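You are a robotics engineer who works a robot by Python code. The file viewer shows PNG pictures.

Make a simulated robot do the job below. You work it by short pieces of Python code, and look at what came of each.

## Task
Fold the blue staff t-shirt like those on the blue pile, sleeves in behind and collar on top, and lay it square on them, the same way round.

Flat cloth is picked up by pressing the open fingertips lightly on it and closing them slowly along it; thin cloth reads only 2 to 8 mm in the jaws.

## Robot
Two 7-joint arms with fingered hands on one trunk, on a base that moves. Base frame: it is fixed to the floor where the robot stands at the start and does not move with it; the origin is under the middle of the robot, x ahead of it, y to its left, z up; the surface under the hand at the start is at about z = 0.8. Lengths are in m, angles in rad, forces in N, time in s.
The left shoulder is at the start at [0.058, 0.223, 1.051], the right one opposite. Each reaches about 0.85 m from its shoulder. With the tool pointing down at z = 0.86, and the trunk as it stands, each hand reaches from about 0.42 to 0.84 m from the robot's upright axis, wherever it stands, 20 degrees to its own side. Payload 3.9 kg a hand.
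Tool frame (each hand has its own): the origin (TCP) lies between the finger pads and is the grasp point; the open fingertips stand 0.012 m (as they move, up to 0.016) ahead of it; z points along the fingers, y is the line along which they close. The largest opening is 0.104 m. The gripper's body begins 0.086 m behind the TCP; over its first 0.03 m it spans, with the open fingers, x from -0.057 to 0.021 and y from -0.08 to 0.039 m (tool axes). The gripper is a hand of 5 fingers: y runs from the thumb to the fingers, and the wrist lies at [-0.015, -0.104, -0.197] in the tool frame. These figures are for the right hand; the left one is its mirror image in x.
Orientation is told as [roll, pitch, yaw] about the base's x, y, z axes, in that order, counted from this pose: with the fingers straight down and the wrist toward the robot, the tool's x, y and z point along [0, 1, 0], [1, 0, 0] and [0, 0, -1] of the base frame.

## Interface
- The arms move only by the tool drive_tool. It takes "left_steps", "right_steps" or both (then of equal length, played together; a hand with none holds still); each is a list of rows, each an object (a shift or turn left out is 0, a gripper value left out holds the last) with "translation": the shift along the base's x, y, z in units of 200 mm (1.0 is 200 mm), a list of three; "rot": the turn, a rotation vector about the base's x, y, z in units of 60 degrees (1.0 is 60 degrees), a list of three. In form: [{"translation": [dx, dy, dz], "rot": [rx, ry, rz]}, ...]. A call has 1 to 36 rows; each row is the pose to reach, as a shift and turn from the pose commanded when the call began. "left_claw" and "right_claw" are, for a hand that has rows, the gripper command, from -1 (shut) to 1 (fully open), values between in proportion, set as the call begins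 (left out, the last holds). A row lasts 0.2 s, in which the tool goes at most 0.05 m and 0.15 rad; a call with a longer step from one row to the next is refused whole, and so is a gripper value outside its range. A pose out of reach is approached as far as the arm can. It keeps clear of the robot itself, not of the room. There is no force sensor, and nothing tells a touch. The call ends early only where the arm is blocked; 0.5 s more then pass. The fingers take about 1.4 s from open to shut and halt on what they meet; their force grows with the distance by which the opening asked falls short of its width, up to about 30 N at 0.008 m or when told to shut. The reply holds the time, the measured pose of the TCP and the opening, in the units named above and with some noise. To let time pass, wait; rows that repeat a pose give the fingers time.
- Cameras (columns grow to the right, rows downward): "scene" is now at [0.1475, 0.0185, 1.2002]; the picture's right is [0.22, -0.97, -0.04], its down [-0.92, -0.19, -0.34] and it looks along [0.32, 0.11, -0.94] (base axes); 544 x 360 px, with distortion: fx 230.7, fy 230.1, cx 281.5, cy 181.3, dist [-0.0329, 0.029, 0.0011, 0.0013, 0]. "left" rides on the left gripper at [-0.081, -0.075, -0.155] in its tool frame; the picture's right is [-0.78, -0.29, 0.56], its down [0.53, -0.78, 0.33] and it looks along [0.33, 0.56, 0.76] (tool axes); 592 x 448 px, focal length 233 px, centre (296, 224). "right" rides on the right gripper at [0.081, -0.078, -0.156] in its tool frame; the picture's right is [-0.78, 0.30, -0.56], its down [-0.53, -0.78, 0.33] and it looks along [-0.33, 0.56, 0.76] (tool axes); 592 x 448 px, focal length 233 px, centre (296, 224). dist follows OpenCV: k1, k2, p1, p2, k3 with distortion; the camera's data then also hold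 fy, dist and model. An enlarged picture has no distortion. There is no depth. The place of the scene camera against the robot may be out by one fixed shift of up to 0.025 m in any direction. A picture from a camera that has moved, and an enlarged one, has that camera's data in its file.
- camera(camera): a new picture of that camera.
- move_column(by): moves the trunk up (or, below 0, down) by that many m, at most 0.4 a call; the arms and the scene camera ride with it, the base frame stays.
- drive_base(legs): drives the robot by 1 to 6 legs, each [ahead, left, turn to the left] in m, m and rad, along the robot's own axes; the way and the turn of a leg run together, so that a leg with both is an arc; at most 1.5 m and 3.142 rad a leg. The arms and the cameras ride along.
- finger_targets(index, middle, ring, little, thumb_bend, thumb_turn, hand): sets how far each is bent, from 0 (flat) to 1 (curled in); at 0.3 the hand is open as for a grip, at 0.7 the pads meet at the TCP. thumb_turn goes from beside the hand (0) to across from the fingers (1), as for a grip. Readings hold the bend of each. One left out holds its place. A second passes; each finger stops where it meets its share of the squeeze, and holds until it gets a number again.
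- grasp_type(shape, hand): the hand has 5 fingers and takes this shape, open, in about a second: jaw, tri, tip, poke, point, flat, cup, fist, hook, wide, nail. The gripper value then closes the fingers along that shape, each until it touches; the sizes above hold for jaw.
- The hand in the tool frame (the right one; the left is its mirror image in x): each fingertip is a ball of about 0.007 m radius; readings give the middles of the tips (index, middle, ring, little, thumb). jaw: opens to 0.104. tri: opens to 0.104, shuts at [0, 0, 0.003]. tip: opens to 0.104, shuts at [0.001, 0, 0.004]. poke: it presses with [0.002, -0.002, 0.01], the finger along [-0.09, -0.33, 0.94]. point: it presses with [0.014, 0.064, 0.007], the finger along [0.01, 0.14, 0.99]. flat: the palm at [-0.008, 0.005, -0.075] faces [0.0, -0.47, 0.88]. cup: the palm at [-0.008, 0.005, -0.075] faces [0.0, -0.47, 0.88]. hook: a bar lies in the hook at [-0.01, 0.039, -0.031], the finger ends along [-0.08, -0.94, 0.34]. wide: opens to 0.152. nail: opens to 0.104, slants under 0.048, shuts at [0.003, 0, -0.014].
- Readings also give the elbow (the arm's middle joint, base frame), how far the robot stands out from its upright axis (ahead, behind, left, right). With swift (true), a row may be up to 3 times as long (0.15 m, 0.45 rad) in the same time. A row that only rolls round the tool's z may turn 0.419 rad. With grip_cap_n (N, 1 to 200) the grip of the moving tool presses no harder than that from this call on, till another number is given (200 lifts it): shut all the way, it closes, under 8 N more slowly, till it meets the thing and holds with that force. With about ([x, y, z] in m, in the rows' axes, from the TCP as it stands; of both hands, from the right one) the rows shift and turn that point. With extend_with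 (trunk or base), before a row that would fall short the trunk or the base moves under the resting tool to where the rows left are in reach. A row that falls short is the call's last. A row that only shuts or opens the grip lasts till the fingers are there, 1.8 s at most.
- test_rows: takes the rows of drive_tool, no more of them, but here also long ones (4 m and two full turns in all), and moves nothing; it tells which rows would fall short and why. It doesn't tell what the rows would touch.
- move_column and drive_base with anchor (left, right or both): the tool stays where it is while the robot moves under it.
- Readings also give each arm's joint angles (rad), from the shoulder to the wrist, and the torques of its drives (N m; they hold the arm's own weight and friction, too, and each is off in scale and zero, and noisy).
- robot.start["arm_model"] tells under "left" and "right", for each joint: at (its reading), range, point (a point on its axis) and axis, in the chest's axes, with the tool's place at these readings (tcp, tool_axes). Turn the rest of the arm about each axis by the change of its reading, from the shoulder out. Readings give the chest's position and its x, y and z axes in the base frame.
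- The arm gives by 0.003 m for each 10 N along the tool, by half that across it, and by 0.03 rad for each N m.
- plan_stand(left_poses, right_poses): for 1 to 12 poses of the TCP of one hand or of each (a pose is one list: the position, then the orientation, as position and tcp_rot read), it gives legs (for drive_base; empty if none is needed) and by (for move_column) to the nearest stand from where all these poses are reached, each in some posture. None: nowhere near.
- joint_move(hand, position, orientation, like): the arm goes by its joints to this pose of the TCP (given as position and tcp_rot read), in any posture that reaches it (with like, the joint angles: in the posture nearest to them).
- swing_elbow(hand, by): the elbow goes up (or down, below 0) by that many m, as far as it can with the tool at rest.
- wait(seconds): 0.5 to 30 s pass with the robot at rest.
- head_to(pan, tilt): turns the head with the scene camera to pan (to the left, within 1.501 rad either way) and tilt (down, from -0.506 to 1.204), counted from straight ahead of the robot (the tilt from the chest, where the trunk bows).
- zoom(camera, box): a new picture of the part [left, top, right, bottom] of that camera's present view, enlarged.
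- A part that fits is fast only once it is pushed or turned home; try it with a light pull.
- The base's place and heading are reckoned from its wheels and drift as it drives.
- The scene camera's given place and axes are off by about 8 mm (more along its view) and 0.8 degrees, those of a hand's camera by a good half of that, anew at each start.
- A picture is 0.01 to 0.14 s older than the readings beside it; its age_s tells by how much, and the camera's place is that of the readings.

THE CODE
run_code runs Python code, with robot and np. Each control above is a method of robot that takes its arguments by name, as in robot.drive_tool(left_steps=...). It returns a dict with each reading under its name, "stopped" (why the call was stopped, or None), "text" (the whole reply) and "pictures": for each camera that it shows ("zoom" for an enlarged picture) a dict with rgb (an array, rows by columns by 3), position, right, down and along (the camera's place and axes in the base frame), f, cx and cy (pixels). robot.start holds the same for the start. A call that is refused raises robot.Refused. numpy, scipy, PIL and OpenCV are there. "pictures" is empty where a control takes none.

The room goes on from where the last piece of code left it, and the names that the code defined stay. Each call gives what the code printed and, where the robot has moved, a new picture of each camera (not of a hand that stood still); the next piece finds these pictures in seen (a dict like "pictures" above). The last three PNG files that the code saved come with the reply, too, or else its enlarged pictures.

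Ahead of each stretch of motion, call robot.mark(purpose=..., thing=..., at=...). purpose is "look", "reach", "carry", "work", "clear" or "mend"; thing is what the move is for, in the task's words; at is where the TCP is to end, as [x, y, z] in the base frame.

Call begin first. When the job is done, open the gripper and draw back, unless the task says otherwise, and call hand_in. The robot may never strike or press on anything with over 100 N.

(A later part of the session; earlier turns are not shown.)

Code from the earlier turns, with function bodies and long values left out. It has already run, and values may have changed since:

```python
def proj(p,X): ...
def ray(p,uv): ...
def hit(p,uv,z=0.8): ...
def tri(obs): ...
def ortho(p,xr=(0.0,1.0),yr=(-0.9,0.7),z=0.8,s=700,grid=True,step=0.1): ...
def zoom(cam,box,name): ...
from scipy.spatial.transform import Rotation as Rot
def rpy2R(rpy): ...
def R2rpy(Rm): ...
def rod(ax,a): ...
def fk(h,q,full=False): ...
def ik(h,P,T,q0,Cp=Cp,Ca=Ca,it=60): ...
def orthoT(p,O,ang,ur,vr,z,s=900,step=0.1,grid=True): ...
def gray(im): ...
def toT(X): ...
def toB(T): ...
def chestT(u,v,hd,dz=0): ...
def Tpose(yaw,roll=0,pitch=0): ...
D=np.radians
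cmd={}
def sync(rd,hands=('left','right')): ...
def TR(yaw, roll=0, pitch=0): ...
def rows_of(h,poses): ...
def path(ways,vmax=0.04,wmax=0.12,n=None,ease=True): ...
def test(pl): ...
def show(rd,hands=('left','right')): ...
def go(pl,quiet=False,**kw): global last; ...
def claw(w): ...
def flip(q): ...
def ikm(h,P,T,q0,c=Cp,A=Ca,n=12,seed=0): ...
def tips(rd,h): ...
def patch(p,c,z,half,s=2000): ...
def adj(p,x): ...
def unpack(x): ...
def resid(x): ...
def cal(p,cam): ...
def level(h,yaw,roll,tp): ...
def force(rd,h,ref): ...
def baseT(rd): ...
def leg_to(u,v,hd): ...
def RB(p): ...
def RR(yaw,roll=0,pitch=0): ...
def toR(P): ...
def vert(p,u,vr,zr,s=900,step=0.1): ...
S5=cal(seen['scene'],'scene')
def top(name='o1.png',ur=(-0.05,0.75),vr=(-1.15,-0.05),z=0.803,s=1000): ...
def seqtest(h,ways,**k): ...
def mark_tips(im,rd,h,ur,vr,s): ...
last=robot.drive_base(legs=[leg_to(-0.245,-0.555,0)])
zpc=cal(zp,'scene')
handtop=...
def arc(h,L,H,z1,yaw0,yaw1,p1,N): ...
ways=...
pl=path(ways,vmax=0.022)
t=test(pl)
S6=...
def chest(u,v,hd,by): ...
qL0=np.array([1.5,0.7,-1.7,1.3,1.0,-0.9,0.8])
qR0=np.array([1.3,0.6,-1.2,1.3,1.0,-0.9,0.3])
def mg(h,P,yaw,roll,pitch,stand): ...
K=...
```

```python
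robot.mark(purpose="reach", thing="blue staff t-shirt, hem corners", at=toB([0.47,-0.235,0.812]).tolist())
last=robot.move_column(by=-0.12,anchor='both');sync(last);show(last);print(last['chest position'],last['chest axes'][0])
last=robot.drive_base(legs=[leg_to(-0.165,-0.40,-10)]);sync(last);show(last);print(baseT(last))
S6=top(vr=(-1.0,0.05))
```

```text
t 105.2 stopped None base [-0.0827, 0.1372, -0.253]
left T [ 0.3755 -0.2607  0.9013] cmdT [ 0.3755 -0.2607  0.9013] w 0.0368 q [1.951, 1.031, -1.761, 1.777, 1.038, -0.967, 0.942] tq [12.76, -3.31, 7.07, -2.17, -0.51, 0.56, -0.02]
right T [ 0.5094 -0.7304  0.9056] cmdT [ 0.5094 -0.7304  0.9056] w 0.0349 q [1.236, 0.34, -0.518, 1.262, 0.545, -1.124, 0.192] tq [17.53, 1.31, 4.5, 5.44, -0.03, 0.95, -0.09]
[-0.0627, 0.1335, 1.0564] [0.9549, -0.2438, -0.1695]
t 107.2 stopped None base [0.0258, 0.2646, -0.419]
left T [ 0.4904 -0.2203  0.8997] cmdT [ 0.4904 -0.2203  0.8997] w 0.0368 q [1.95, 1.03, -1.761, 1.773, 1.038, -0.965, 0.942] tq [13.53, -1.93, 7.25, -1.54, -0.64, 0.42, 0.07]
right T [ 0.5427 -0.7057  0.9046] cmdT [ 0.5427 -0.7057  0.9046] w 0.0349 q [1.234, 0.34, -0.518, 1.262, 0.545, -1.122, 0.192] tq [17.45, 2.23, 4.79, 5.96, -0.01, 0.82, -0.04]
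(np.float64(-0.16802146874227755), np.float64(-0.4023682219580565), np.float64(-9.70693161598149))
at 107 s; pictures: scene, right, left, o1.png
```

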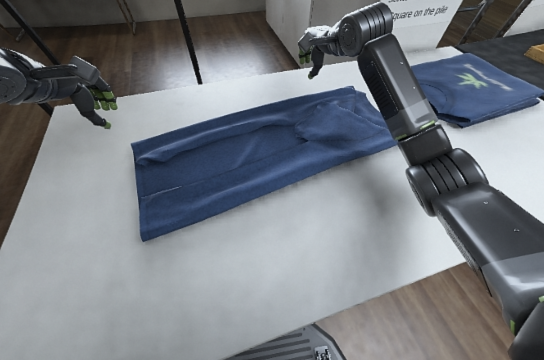

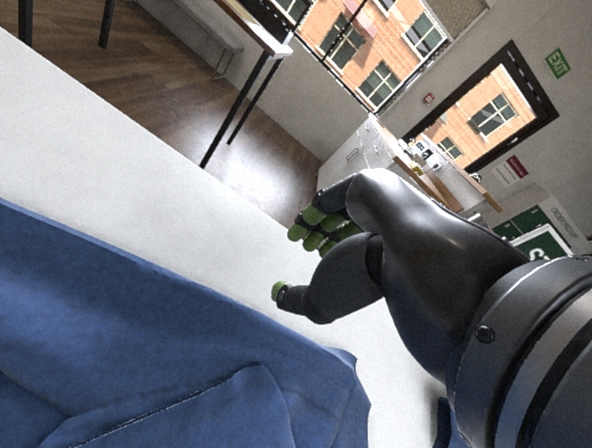

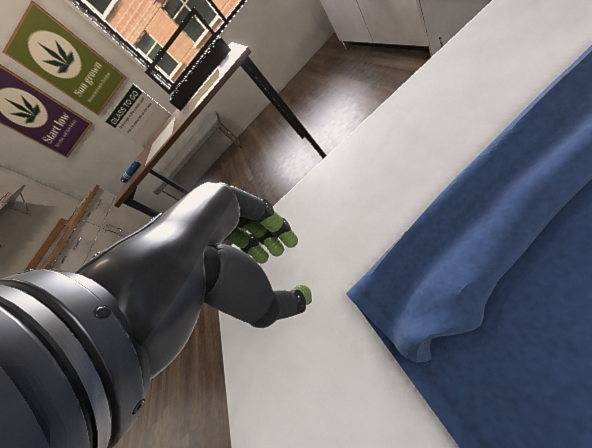

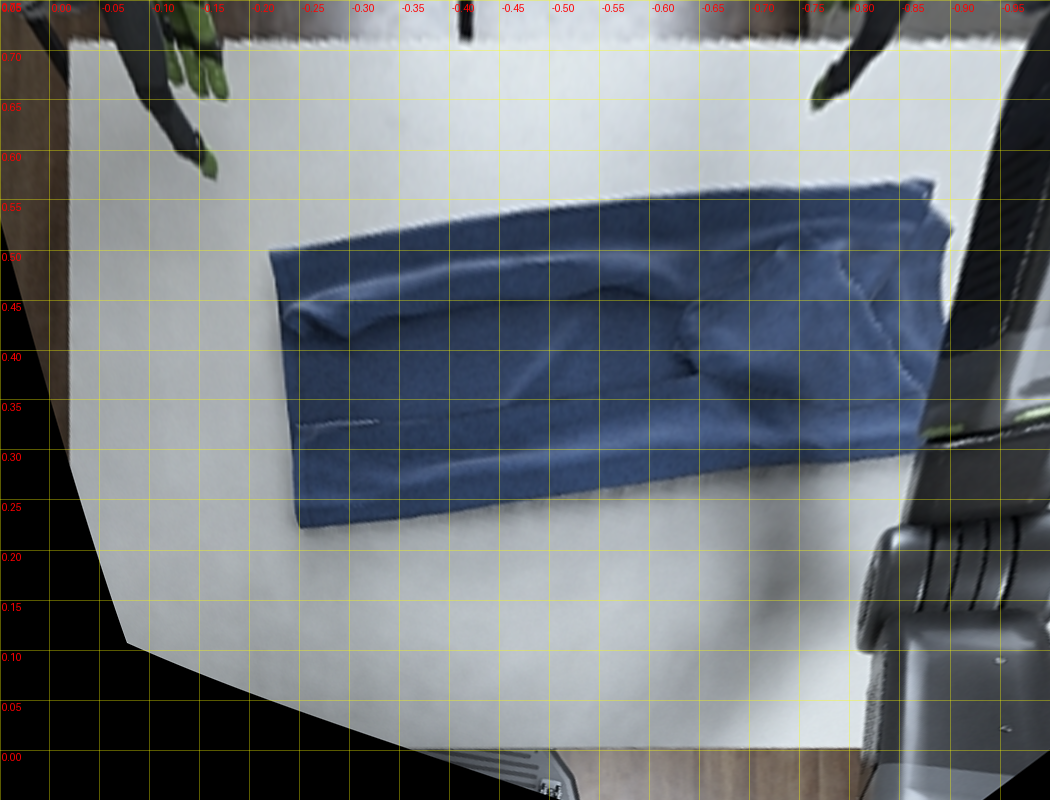

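```python
RL3=TR(-80,0,-2.0);RR3=TR(90,0,0.5)
PL3=np.array([0.473,-0.241,0.838]);PR3=np.array([0.247,-0.265,0.838])
ways={'left':[(toB([0.482,-0.228,0.885]),TR(-50,0,-6)),(toB(PL3),RL3)],'right':[(toB([0.32,-0.40,0.90]),TR(62,0,-6)),(toB(PR3),RR3)]}
pl=path(ways,vmax=0.042,wmax=0.135)
t=test(pl);print(len(pl['left']),t)
if 'short' not in t:
    go(pl,left_claw=claw(0.047),right_claw=claw(0.047))
    handtop('left',PL3,'o1.png');handtop('right',PR3,'o2.png')
```

```text
14 every row is in reach
left fingertips at the last pose, as now bent (base frame): [[0.679, 0.239, 0.835], [0.696, 0.236, 0.835], [0.713, 0.235, 0.839], [0.728, 0.233, 0.851], [0.689, 0.288, 0.834]]
right fingertips at the last pose, as now bent (base frame): [[0.463, 0.321, 0.834], [0.48, 0.316, 0.834], [0.495, 0.313, 0.838], [0.511, 0.312, 0.85], [0.456, 0.27, 0.835]]
t 111.0 stopped None base [0.0258, 0.2646, -0.42]
left T [ 0.4732 -0.2408  0.8379] cmdT [ 0.473 -0.241  0.838] w 0.0438 q [1.691, 0.86, -1.541, 1.199, 2.11, -1.145, -1.018] tq [15.99, -0.08, 6.34, -0.91, 0.82, 0.33, 0.05]
right T [ 0.2475 -0.2651  0.8381] cmdT [ 0.247 -0.265  0.838] w 0.0458 q [1.377, -0.086, -1.201, 1.513, 1.332, -1.309, -0.278] tq [13.71, -2.84, 7.26, 3.41, 0.4, 0.59, -0.06]
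at 111 s; pictures: scene, right, left, o1.png, o2.png
```

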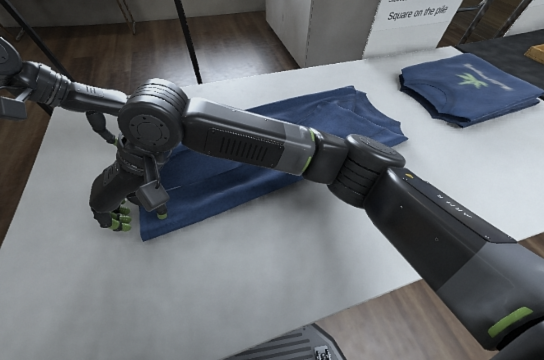

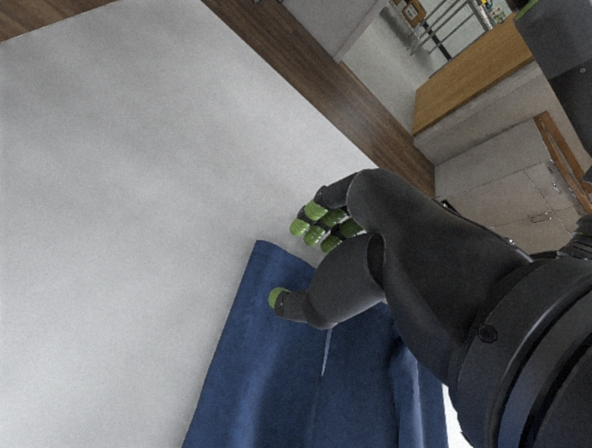

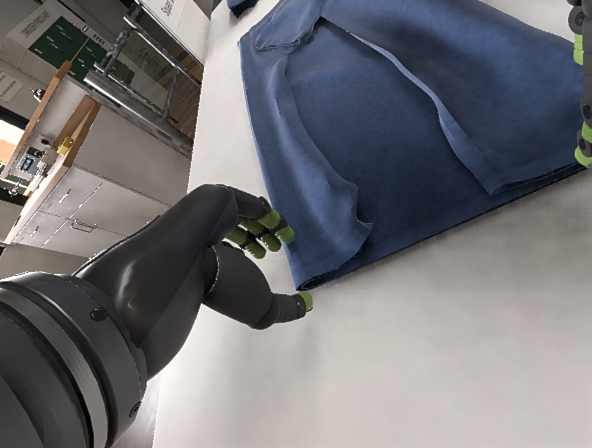

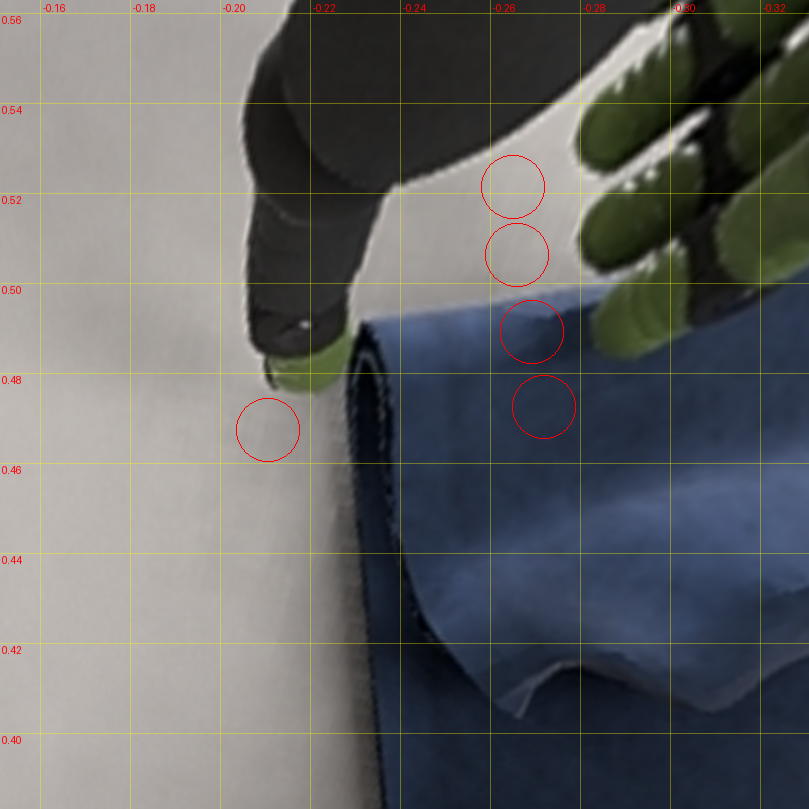

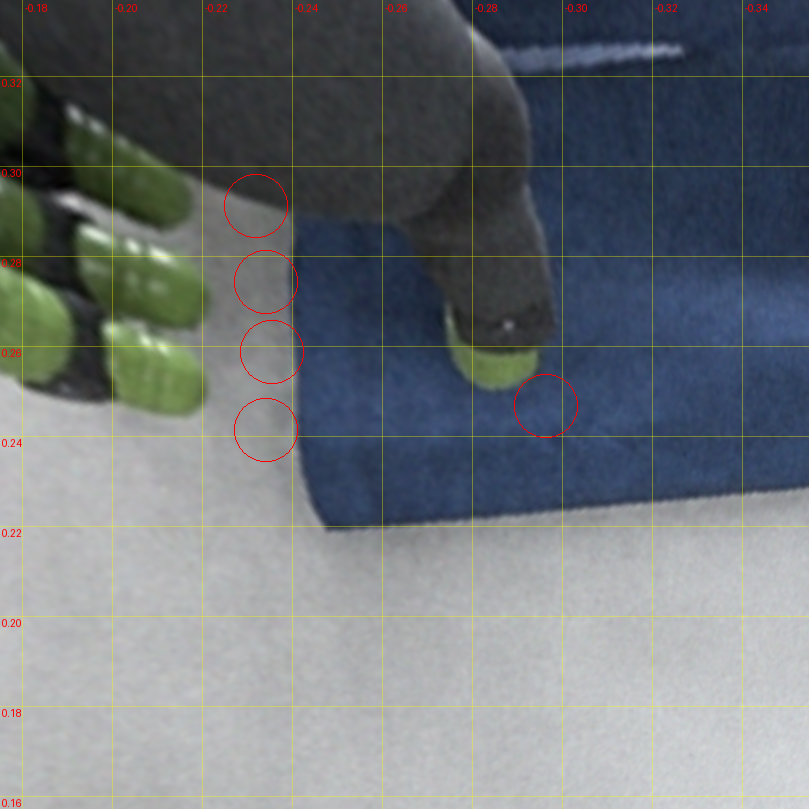

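```python
robot.mark(purpose="work", thing="blue staff t-shirt, pinch the hem corners", at=toB([0.469,-0.26,0.811]).tolist())
ref=last
PL3=np.array([0.469,-0.246,0.8108]);PR3=np.array([0.246,-0.265,0.8112])
rd=go(path({'left':[(toB(PL3),RL3)],'right':[(toB(PR3),RR3)]},vmax=0.01))
for h in('left','right'):print(force(rd,h,ref),(tips(rd,h)[:,2]-0.007).round(4))
def sweep(dirs,d,n=8):
    pl={}
    for h,sg in dirs.items():
        P,Rm=cmd[h];y=Rm[:,1].copy();y[2]=0;y*=sg/np.linalg.norm(y)
        pl[h]=[(P+y*d*min(1,(i+1)/(n-1)),Rm) for i in range(n)]
    return pl
if max(tips(rd,h)[:,2].min() for h in cmd)-0.007<0.8035:
    rd=go(sweep({'left':1,'right':-1},0.016),left_claw=-1,right_claw=-1,grip_cap_n=7)
    print(rd['left_fingertips'],rd['right_fingertips'])
zl=zoom('left',[220,150,440,316],'zl.png');zr=zoom('right',[180,170,380,320],'zr.png')
```

```text
t 112.3 stopped None base [0.0258, 0.2646, -0.42]
left T [ 0.4694 -0.2462  0.8138] cmdT [ 0.469  -0.246   0.8108] w 0.0438 q [1.646, 0.86, -1.548, 1.215, 2.105, -1.091, -1.031] tq [12.42, -1.02, 4.66, -1.06, 0.26, 0.1, -0.14]
right T [ 0.246  -0.2652  0.8141] cmdT [ 0.246  -0.265   0.8112] w 0.047 q [1.431, -0.049, -1.337, 1.506, 1.4, -1.175, -0.274] tq [12.54, -0.96, 5.13, 2.15, 0.22, 0.1, -0.13]
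(array([0.54, 0.  , 0.39, 0.02, 0.1 , 0.05, 0.01]), array([-3.57, -0.94, -1.68, -0.15, -0.56, -0.23, -0.19])) [0.8035 0.8042 0.8083 0.8206 0.8016]
(array([ 0.33, -0.13,  0.39,  0.12,  0.04,  0.09,  0.01]), array([-1.17,  1.88, -2.13, -1.26, -0.18, -0.49, -0.07])) [0.8017 0.8029 0.8073 0.819  0.8051]
t 114.4 stopped None base [0.0258, 0.2646, -0.42]
left T [ 0.4721 -0.2633  0.8151] cmdT [ 0.4718 -0.2618  0.8108] w 0.0 q [1.644, 0.824, -1.546, 1.204, 2.096, -1.077, -1.009] tq [12.79, 0.83, 3.52, -1.2, -0.11, -0.33, -0.06]
right T [ 0.2461 -0.2802  0.8149] cmdT [ 0.246  -0.281   0.8112] w 0.0 q [1.47, 0.005, -1.384, 1.545, 1.454, -1.126, -0.274] tq [11.98, 0.21, 4.7, 2.01, -0.02, -0.01, -0.11]
[[-0.0066, 0.0086, 0.0048], [0.0114, 0.0042, 0.0035], [0.0278, 0.0003, 0.0007], [0.043, 0.0028, -0.0121], [-0.0009, -0.0126, 0.0041]] [[0.0062, 0.0031, 0.004], [-0.0112, 0.0018, 0.0048], [-0.028, -0.0001, 0.0001], [-0.0429, 0.0016, -0.0122], [-0.0008, -0.0182, 0.0034]]
at 115 s; pictures: scene, right, left, zl.png, zr.png
```

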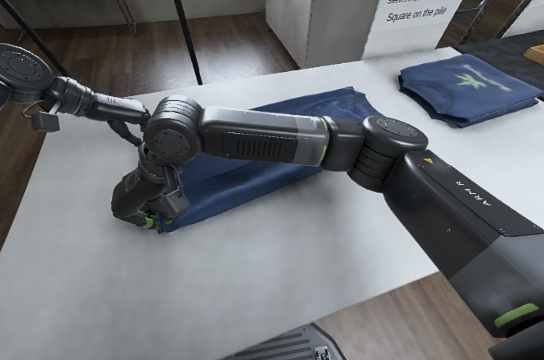

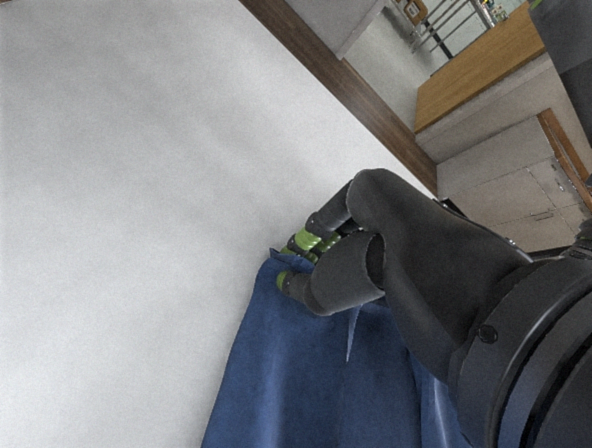

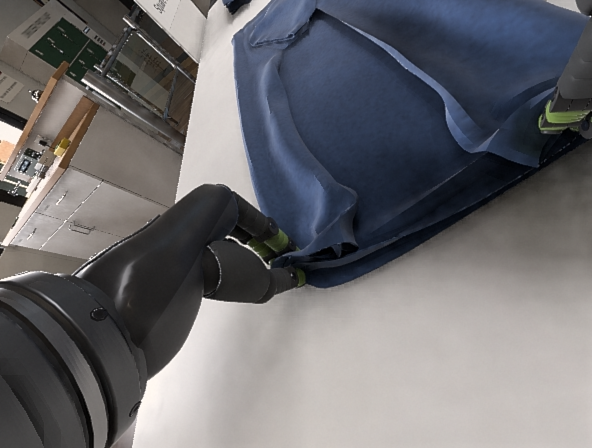

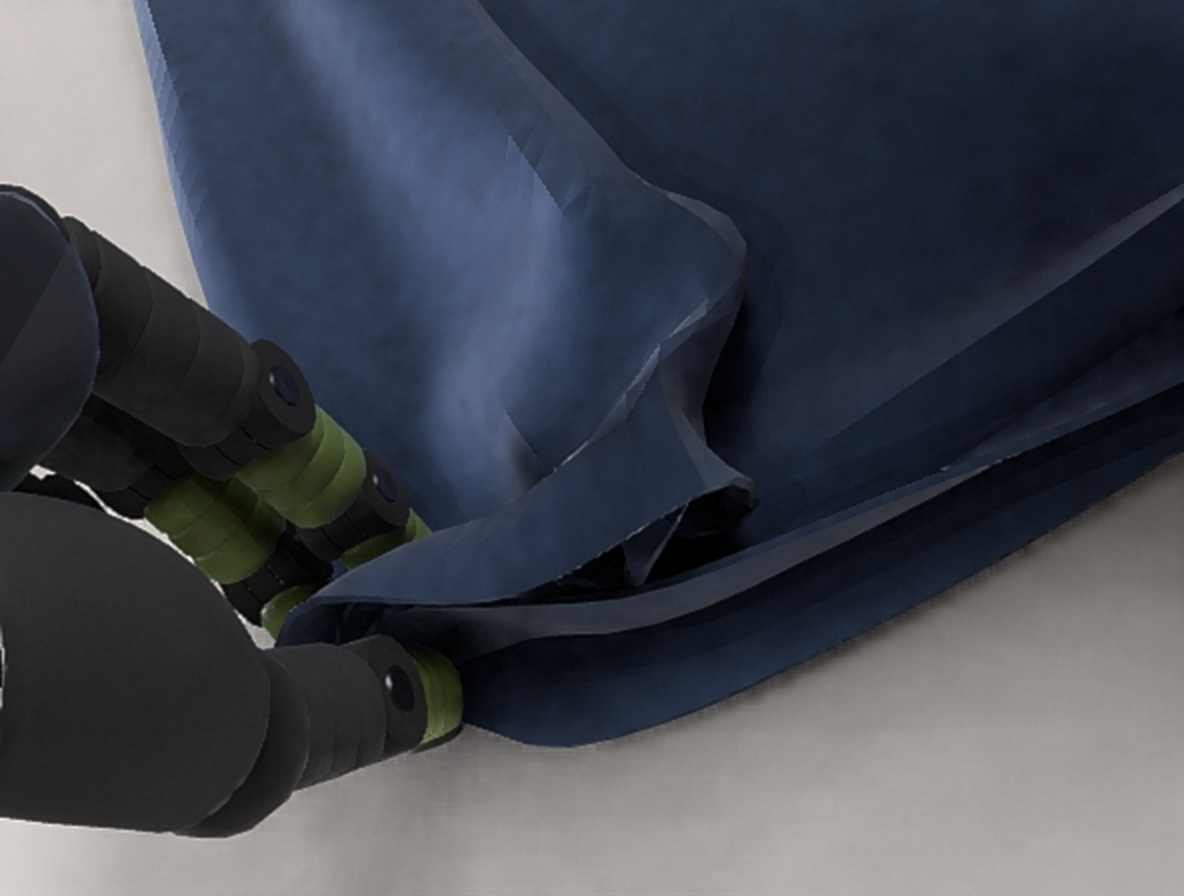

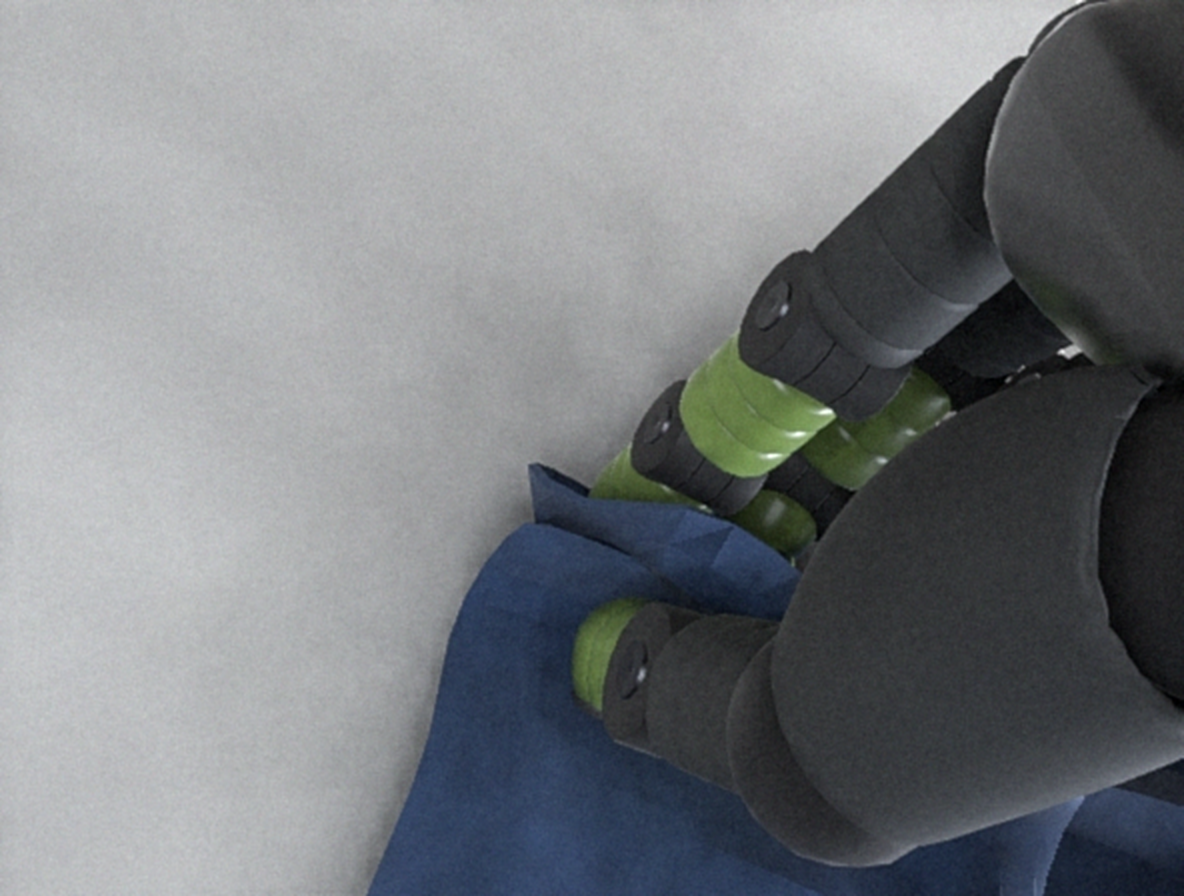

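```python
tS=np.array([0.124,-0.992,0])
L0=toT(cmd['left'][0]);R0_=toT(cmd['right'][0]);L0[2]=R0_[2]=0.815
def up(P,s,z): Q=P+tS*s;Q[2]=z;return toB(Q)
ways={'left':[(up(L0,0.02,0.84),TR(-80,0,-4)),(up(L0,0.085,0.94),TR(-78,0,-14)),(up(L0,0.135,1.0),TR(-76,0,-15))],
      'right':[(up(R0_,0.02,0.84),TR(90,0,2)),(up(R0_,0.085,0.94),TR(88,0,0)),(up(R0_,0.135,1.0),TR(85,0,-5))]}
plU=path(ways,vmax=0.03)
t=test(plU);print(len(plU['left']),t.split('\n')[0])
for v in(-0.68,-0.70,-0.73):
    stand=(-0.168+(-0.402-v)*0.125,v,-9.7,0)
    print(v,[mg('left',[0.54,-0.814,0.835],y,ro,p,stand) for y,ro,p in((-80,0,0),(-70,0,0),(-70,15,0),(-70,-15,0))],[mg('left',[0.548,-0.875,0.835],y,ro,p,stand) for y,ro,p in((-70,0,-15),(-70,15,-15),(-60,15,-20))],[mg('right',[0.315,-0.836,0.835],y,0,p,stand) for y,p in((85,0),(85,-20))])
```

```text
9 every row is in reach
-0.68 [39, 48, 58, -1] [45, 53, 57] [76, 80]
-0.7 [49, 56, 65, -1] [53, 60, 63] [75, 77]
-0.73 [61, 67, 74, 40] [64, 70, 73] [73, 74]
at 115 s; pictures: scene
```

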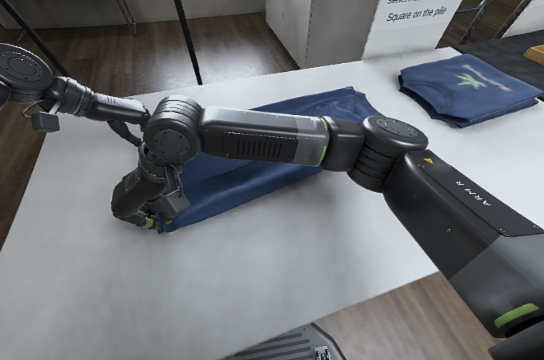

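```python
go({h:[cmd[h]] for h in cmd},left_claw=-1,right_claw=-1,grip_cap_n=200,quiet=True)
robot.mark(purpose="work", thing="blue staff t-shirt, fold the hem up to the shoulders", at=toB([0.54,-0.814,0.835]).tolist())
go(plU);print(last['left_fingertips'],last['right_fingertips'])
zl=zoom('left',[220,0,592,330],'zl.png')
```

```text
t 118.1 stopped None base [0.0258, 0.2646, -0.42]
left T [ 0.4888 -0.3959  1.0002] cmdT [ 0.4885 -0.3957  1.    ] w 0.0 q [1.892, 0.614, -1.456, 1.141, 2.149, -1.07, -0.7] tq [16.92, -0.82, 6.09, -1.32, 0.67, 0.8, -0.02]
right T [ 0.263  -0.4157  1.0001] cmdT [ 0.2627 -0.4149  1.    ] w 0.0 q [1.684, 0.332, -1.049, 1.7, 1.782, -1.372, -0.265] tq [14.88, 0.97, 7.76, 1.23, 0.45, 0.56, -0.08]
[[-0.0068, 0.007, 0.0052], [0.0109, 0.0015, 0.0044], [0.028, -0.0015, 0.0012], [0.043, 0.0028, -0.0121], [-0.0012, -0.0058, 0.004]] [[0.0058, 0.0037, 0.0037], [-0.0102, 0.0029, 0.0046], [-0.0282, -0.0006, 0.0006], [-0.0429, 0.0016, -0.0122], [-0.0006, -0.0141, 0.0029]]
at 119 s; pictures: scene, right, left, zl.png
```

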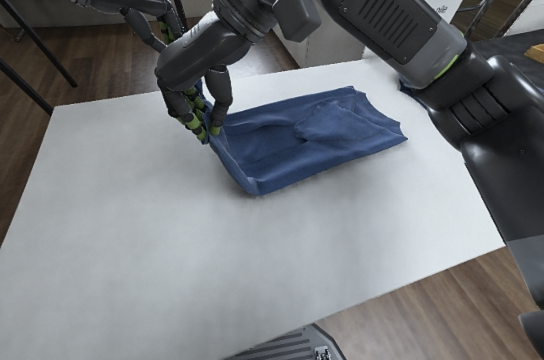

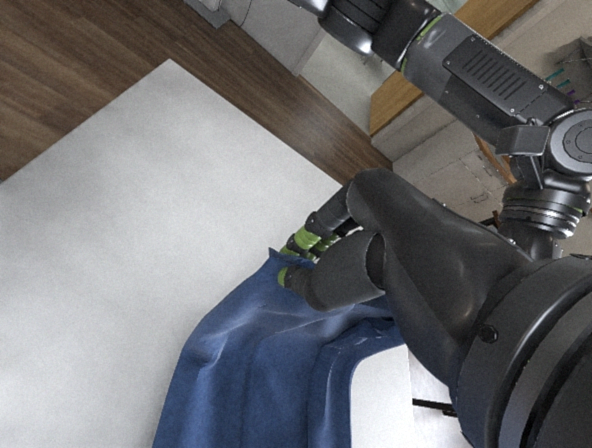

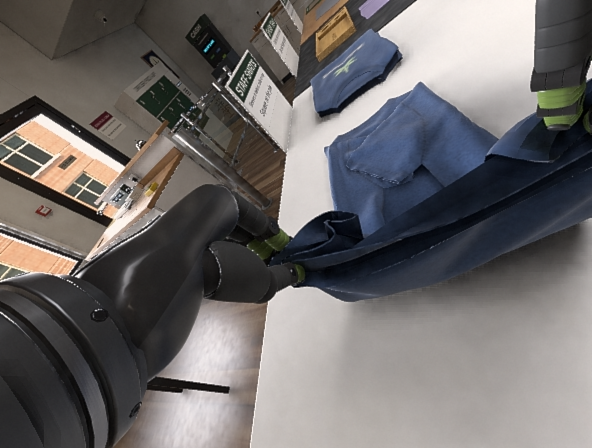

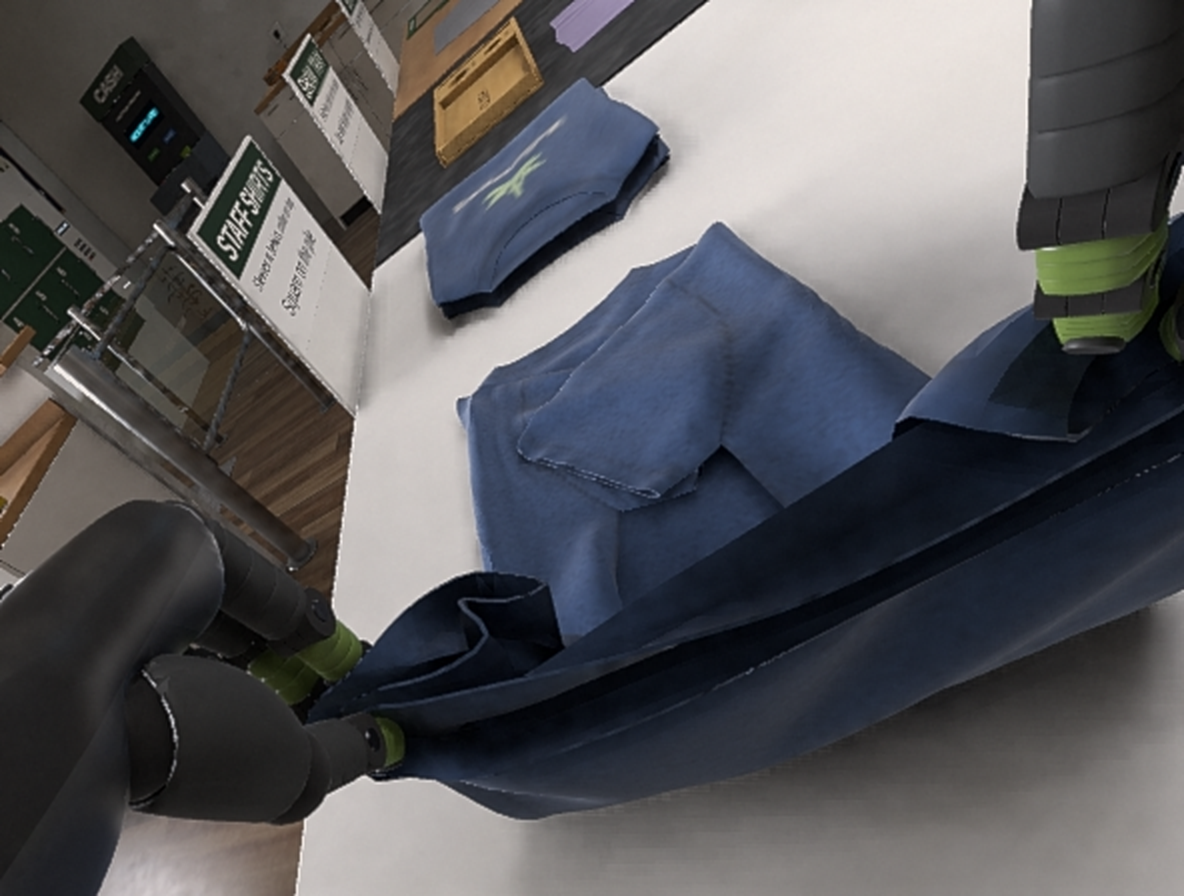

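```python
b=baseT(last)
last=robot.drive_base(legs=[leg_to(b[0]+0.033,b[1]-0.288,b[2])]);sync(last);show(last);print(baseT(last))
S6=top(vr=(-1.2,-0.3))
```

```text
t 121.2 stopped None base [-0.0125, -0.0153, -0.417]
left T [ 0.5214 -0.6739  0.9997] cmdT [ 0.5214 -0.6739  0.9997] w 0.0 q [1.89, 0.616, -1.456, 1.143, 2.149, -1.07, -0.7] tq [18.23, -0.46, 6.65, -0.74, 0.65, 0.75, 0.03]
right T [ 0.2961 -0.6943  0.9999] cmdT [ 0.2961 -0.6943  0.9999] w 0.0 q [1.682, 0.332, -1.049, 1.698, 1.782, -1.374, -0.267] tq [15.11, 0.59, 7.48, 1.39, 0.37, 0.69, 0.01]
(np.float64(-0.13599974759406488), np.float64(-0.6830557873661203), np.float64(-9.592340056955326))
at 122 s; pictures: scene, right, left, o1.png
```

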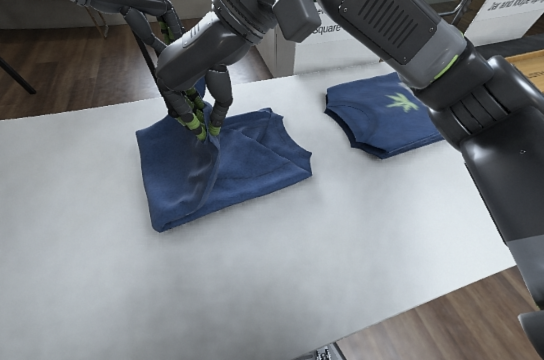

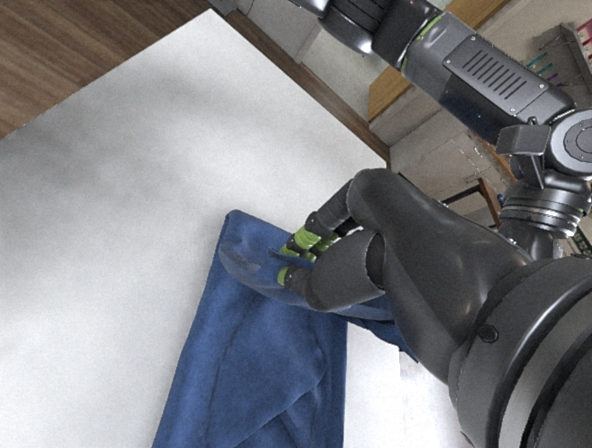

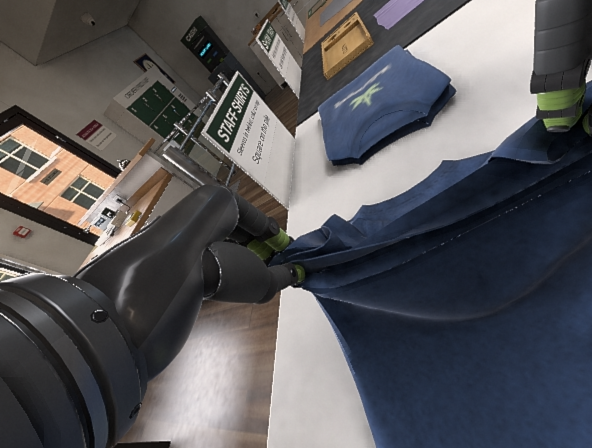

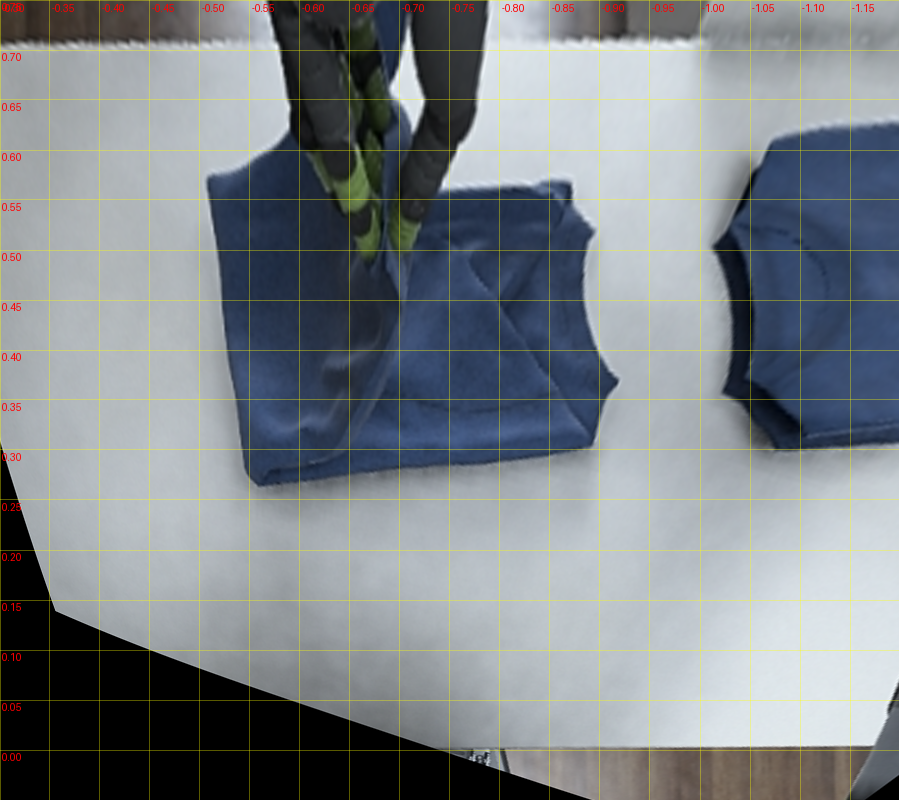

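```python
ways={'left':[(toB([0.533,-0.76,0.92]),TR(-73,8,-8)),(toB([0.540,-0.815,0.836]),TR(-72,8,0))],
      'right':[(toB([0.310,-0.781,0.92]),TR(86,0,-10)),(toB([0.319,-0.837,0.836]),TR(87,0,-18))]}
pl=path(ways,vmax=0.026)
t=test(pl);print(t)
if 'short' not in t:
    go(pl)
    S6=top(vr=(-1.2,-0.3))
    zl=zoom('left',[220,100,592,400],'zl.png')
```

```text
every row is in reach
left fingertips at the last pose, as now bent (base frame): [[0.604, -0.317, 0.83], [0.621, -0.31, 0.834], [0.637, -0.307, 0.839], [0.651, -0.309, 0.854], [0.609, -0.303, 0.832]]
right fingertips at the last pose, as now bent (base frame): [[0.386, -0.27, 0.833], [0.401, -0.275, 0.832], [0.417, -0.284, 0.835], [0.431, -0.291, 0.848], [0.387, -0.288, 0.829]]
t 124.8 stopped None base [-0.0125, -0.0153, -0.417]
left T [ 0.54   -0.8143  0.8357] cmdT [ 0.54  -0.815  0.836] w 0.0 q [1.777, 0.148, -1.721, 0.871, 1.847, -0.84, -0.49] tq [18.82, -0.36, 5.39, -1.78, 0.32, 0.61, -0.02]
right T [ 0.3185 -0.8361  0.8356] cmdT [ 0.319 -0.837  0.836] w 0.0 q [1.175, 0.714, -0.935, 1.682, 1.92, -1.232, -0.937] tq [13.83, 3.52, 7.0, 3.31, 0.81, 0.36, -0.03]
at 125 s; pictures: scene, right, left, o1.png, zl.png
```

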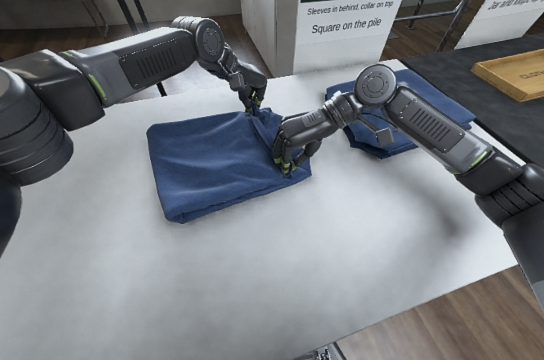

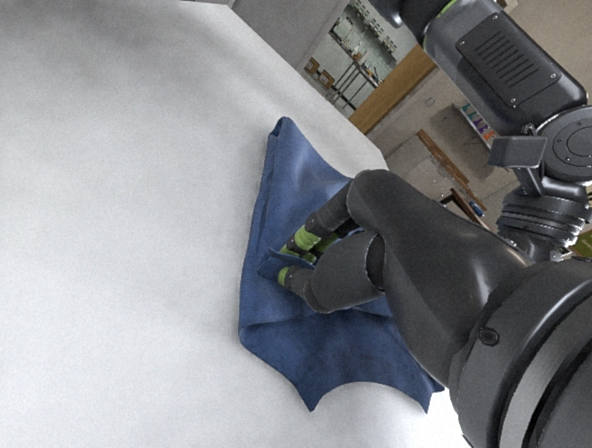

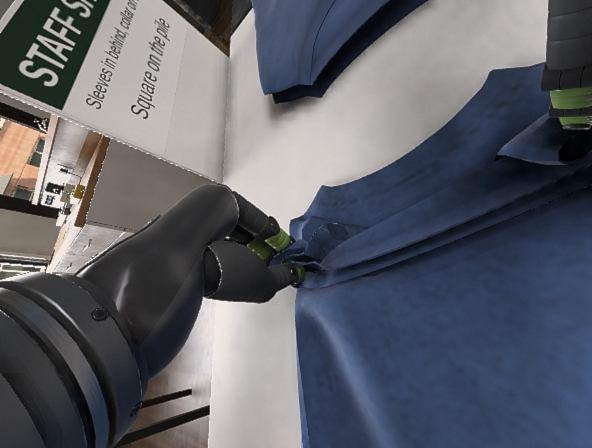

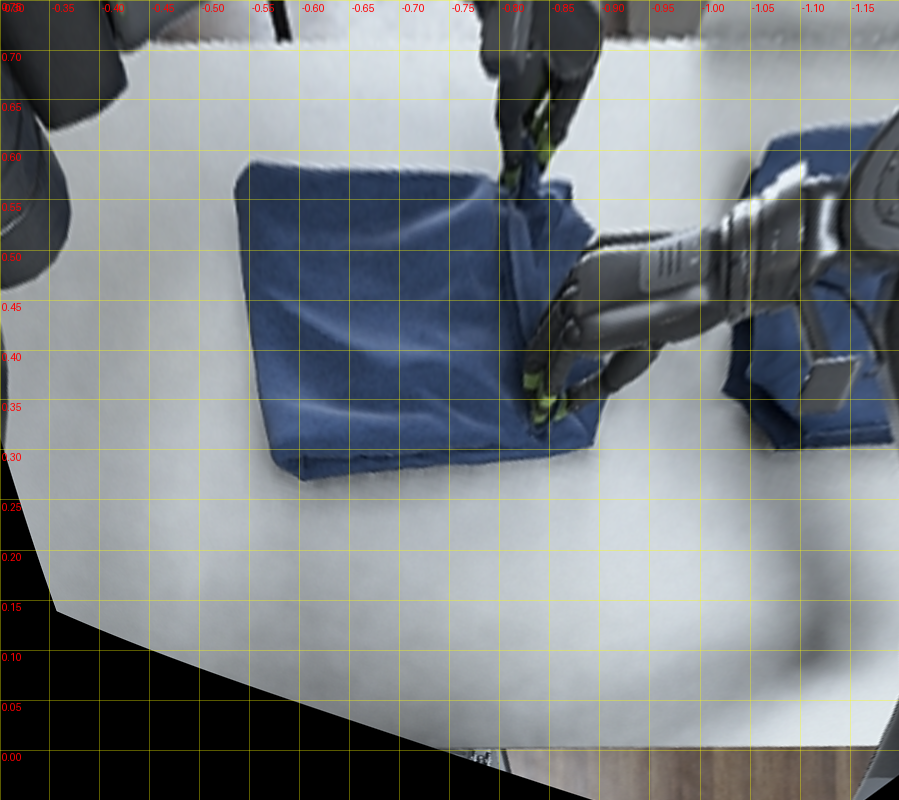

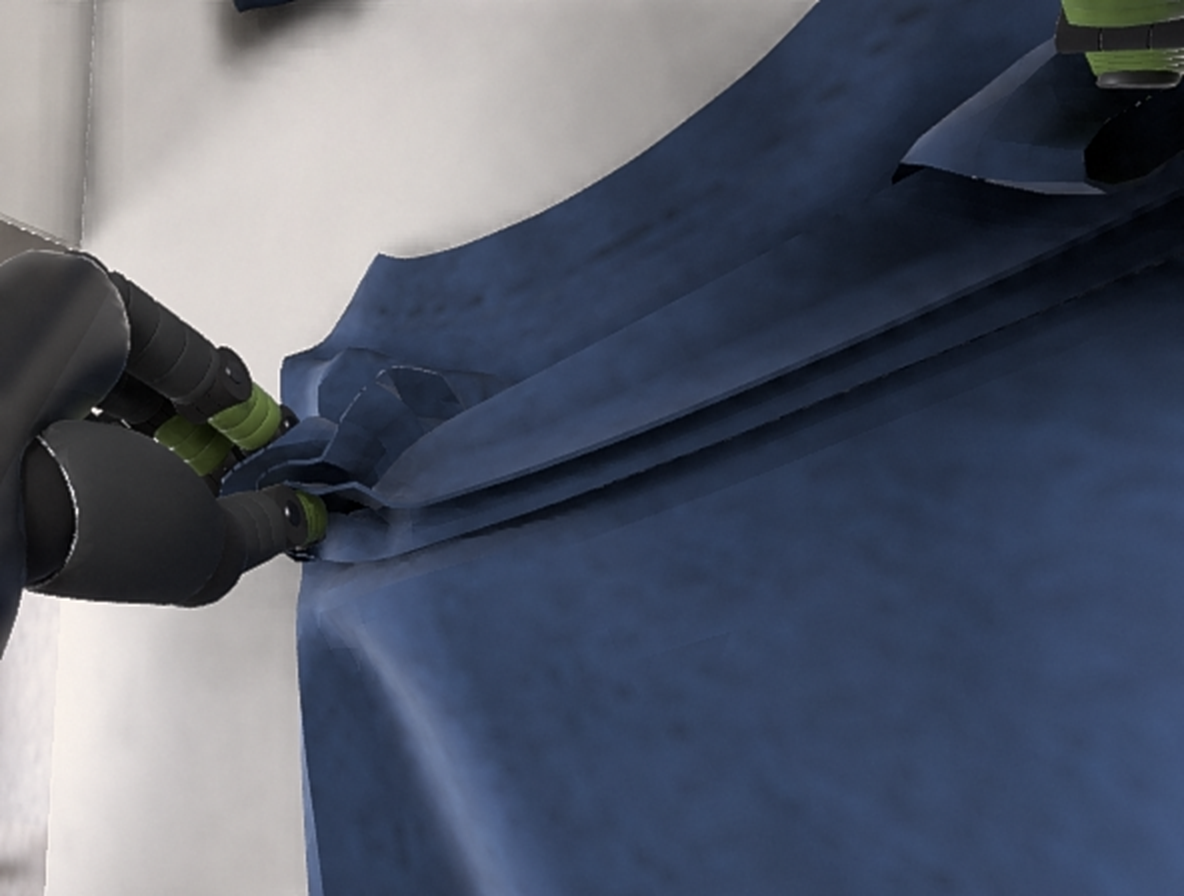

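```python
robot.mark(purpose="clear", thing="blue staff t-shirt, hem", at=toB([0.54,-0.87,0.91]).tolist())
ways={'left':[(toB([0.542,-0.838,0.835]),TR(-72,6,-6)),(toB([0.545,-0.865,0.832]),TR(-72,6,-12)),(toB([0.547,-0.892,0.830]),TR(-70,6,-15)),(toB([0.535,-0.885,0.915]),TR(-66,6,-15))],
      'right':[(toB([0.322,-0.86,0.834]),TR(87,0,-8)),(toB([0.325,-0.887,0.831]),TR(87,0,2)),(toB([0.328,-0.914,0.829]),TR(87,0,6)),(toB([0.31,-0.91,0.915]),TR(72,0,0))]}
pl=path(ways,vmax=0.022)
t=test(pl);print(t)
if 'short' not in t:
    go({h:[cmd[h]]*2 for h in cmd},left_claw=claw(0.035),right_claw=claw(0.035),quiet=True)
    go(pl)
    S6=top(vr=(-1.2,-0.3))
    zg=zoom('scene',[130,85,340,235],'zg.png')
```

```text
every row is in reach
left fingertips at the last pose, as now bent (base frame): [[0.583, -0.386, 0.911], [0.599, -0.376, 0.913], [0.615, -0.37, 0.917], [0.628, -0.367, 0.932], [0.586, -0.371, 0.909]]
right fingertips at the last pose, as now bent (base frame): [[0.36, -0.339, 0.911], [0.373, -0.347, 0.909], [0.387, -0.359, 0.914], [0.401, -0.366, 0.927], [0.357, -0.356, 0.912]]
t 128.4 stopped None base [-0.0125, -0.0153, -0.417]
left T [ 0.5349 -0.8851  0.9151] cmdT [ 0.535 -0.885  0.915] w 0.0365 q [1.848, 0.127, -1.677, 0.96, 1.785, -0.646, -0.227] tq [19.0, -0.59, 5.83, -2.24, 0.22, 0.86, 0.0]
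right T [ 0.3092 -0.9094  0.9147] cmdT [ 0.31  -0.91   0.915] w 0.0365 q [1.45, 0.843, -0.967, 1.812, 1.775, -1.417, -0.494] tq [13.13, 2.64, 7.44, 1.38, 0.58, 0.44, -0.09]
at 128 s; pictures: scene, right, left, o1.png, zg.png
```

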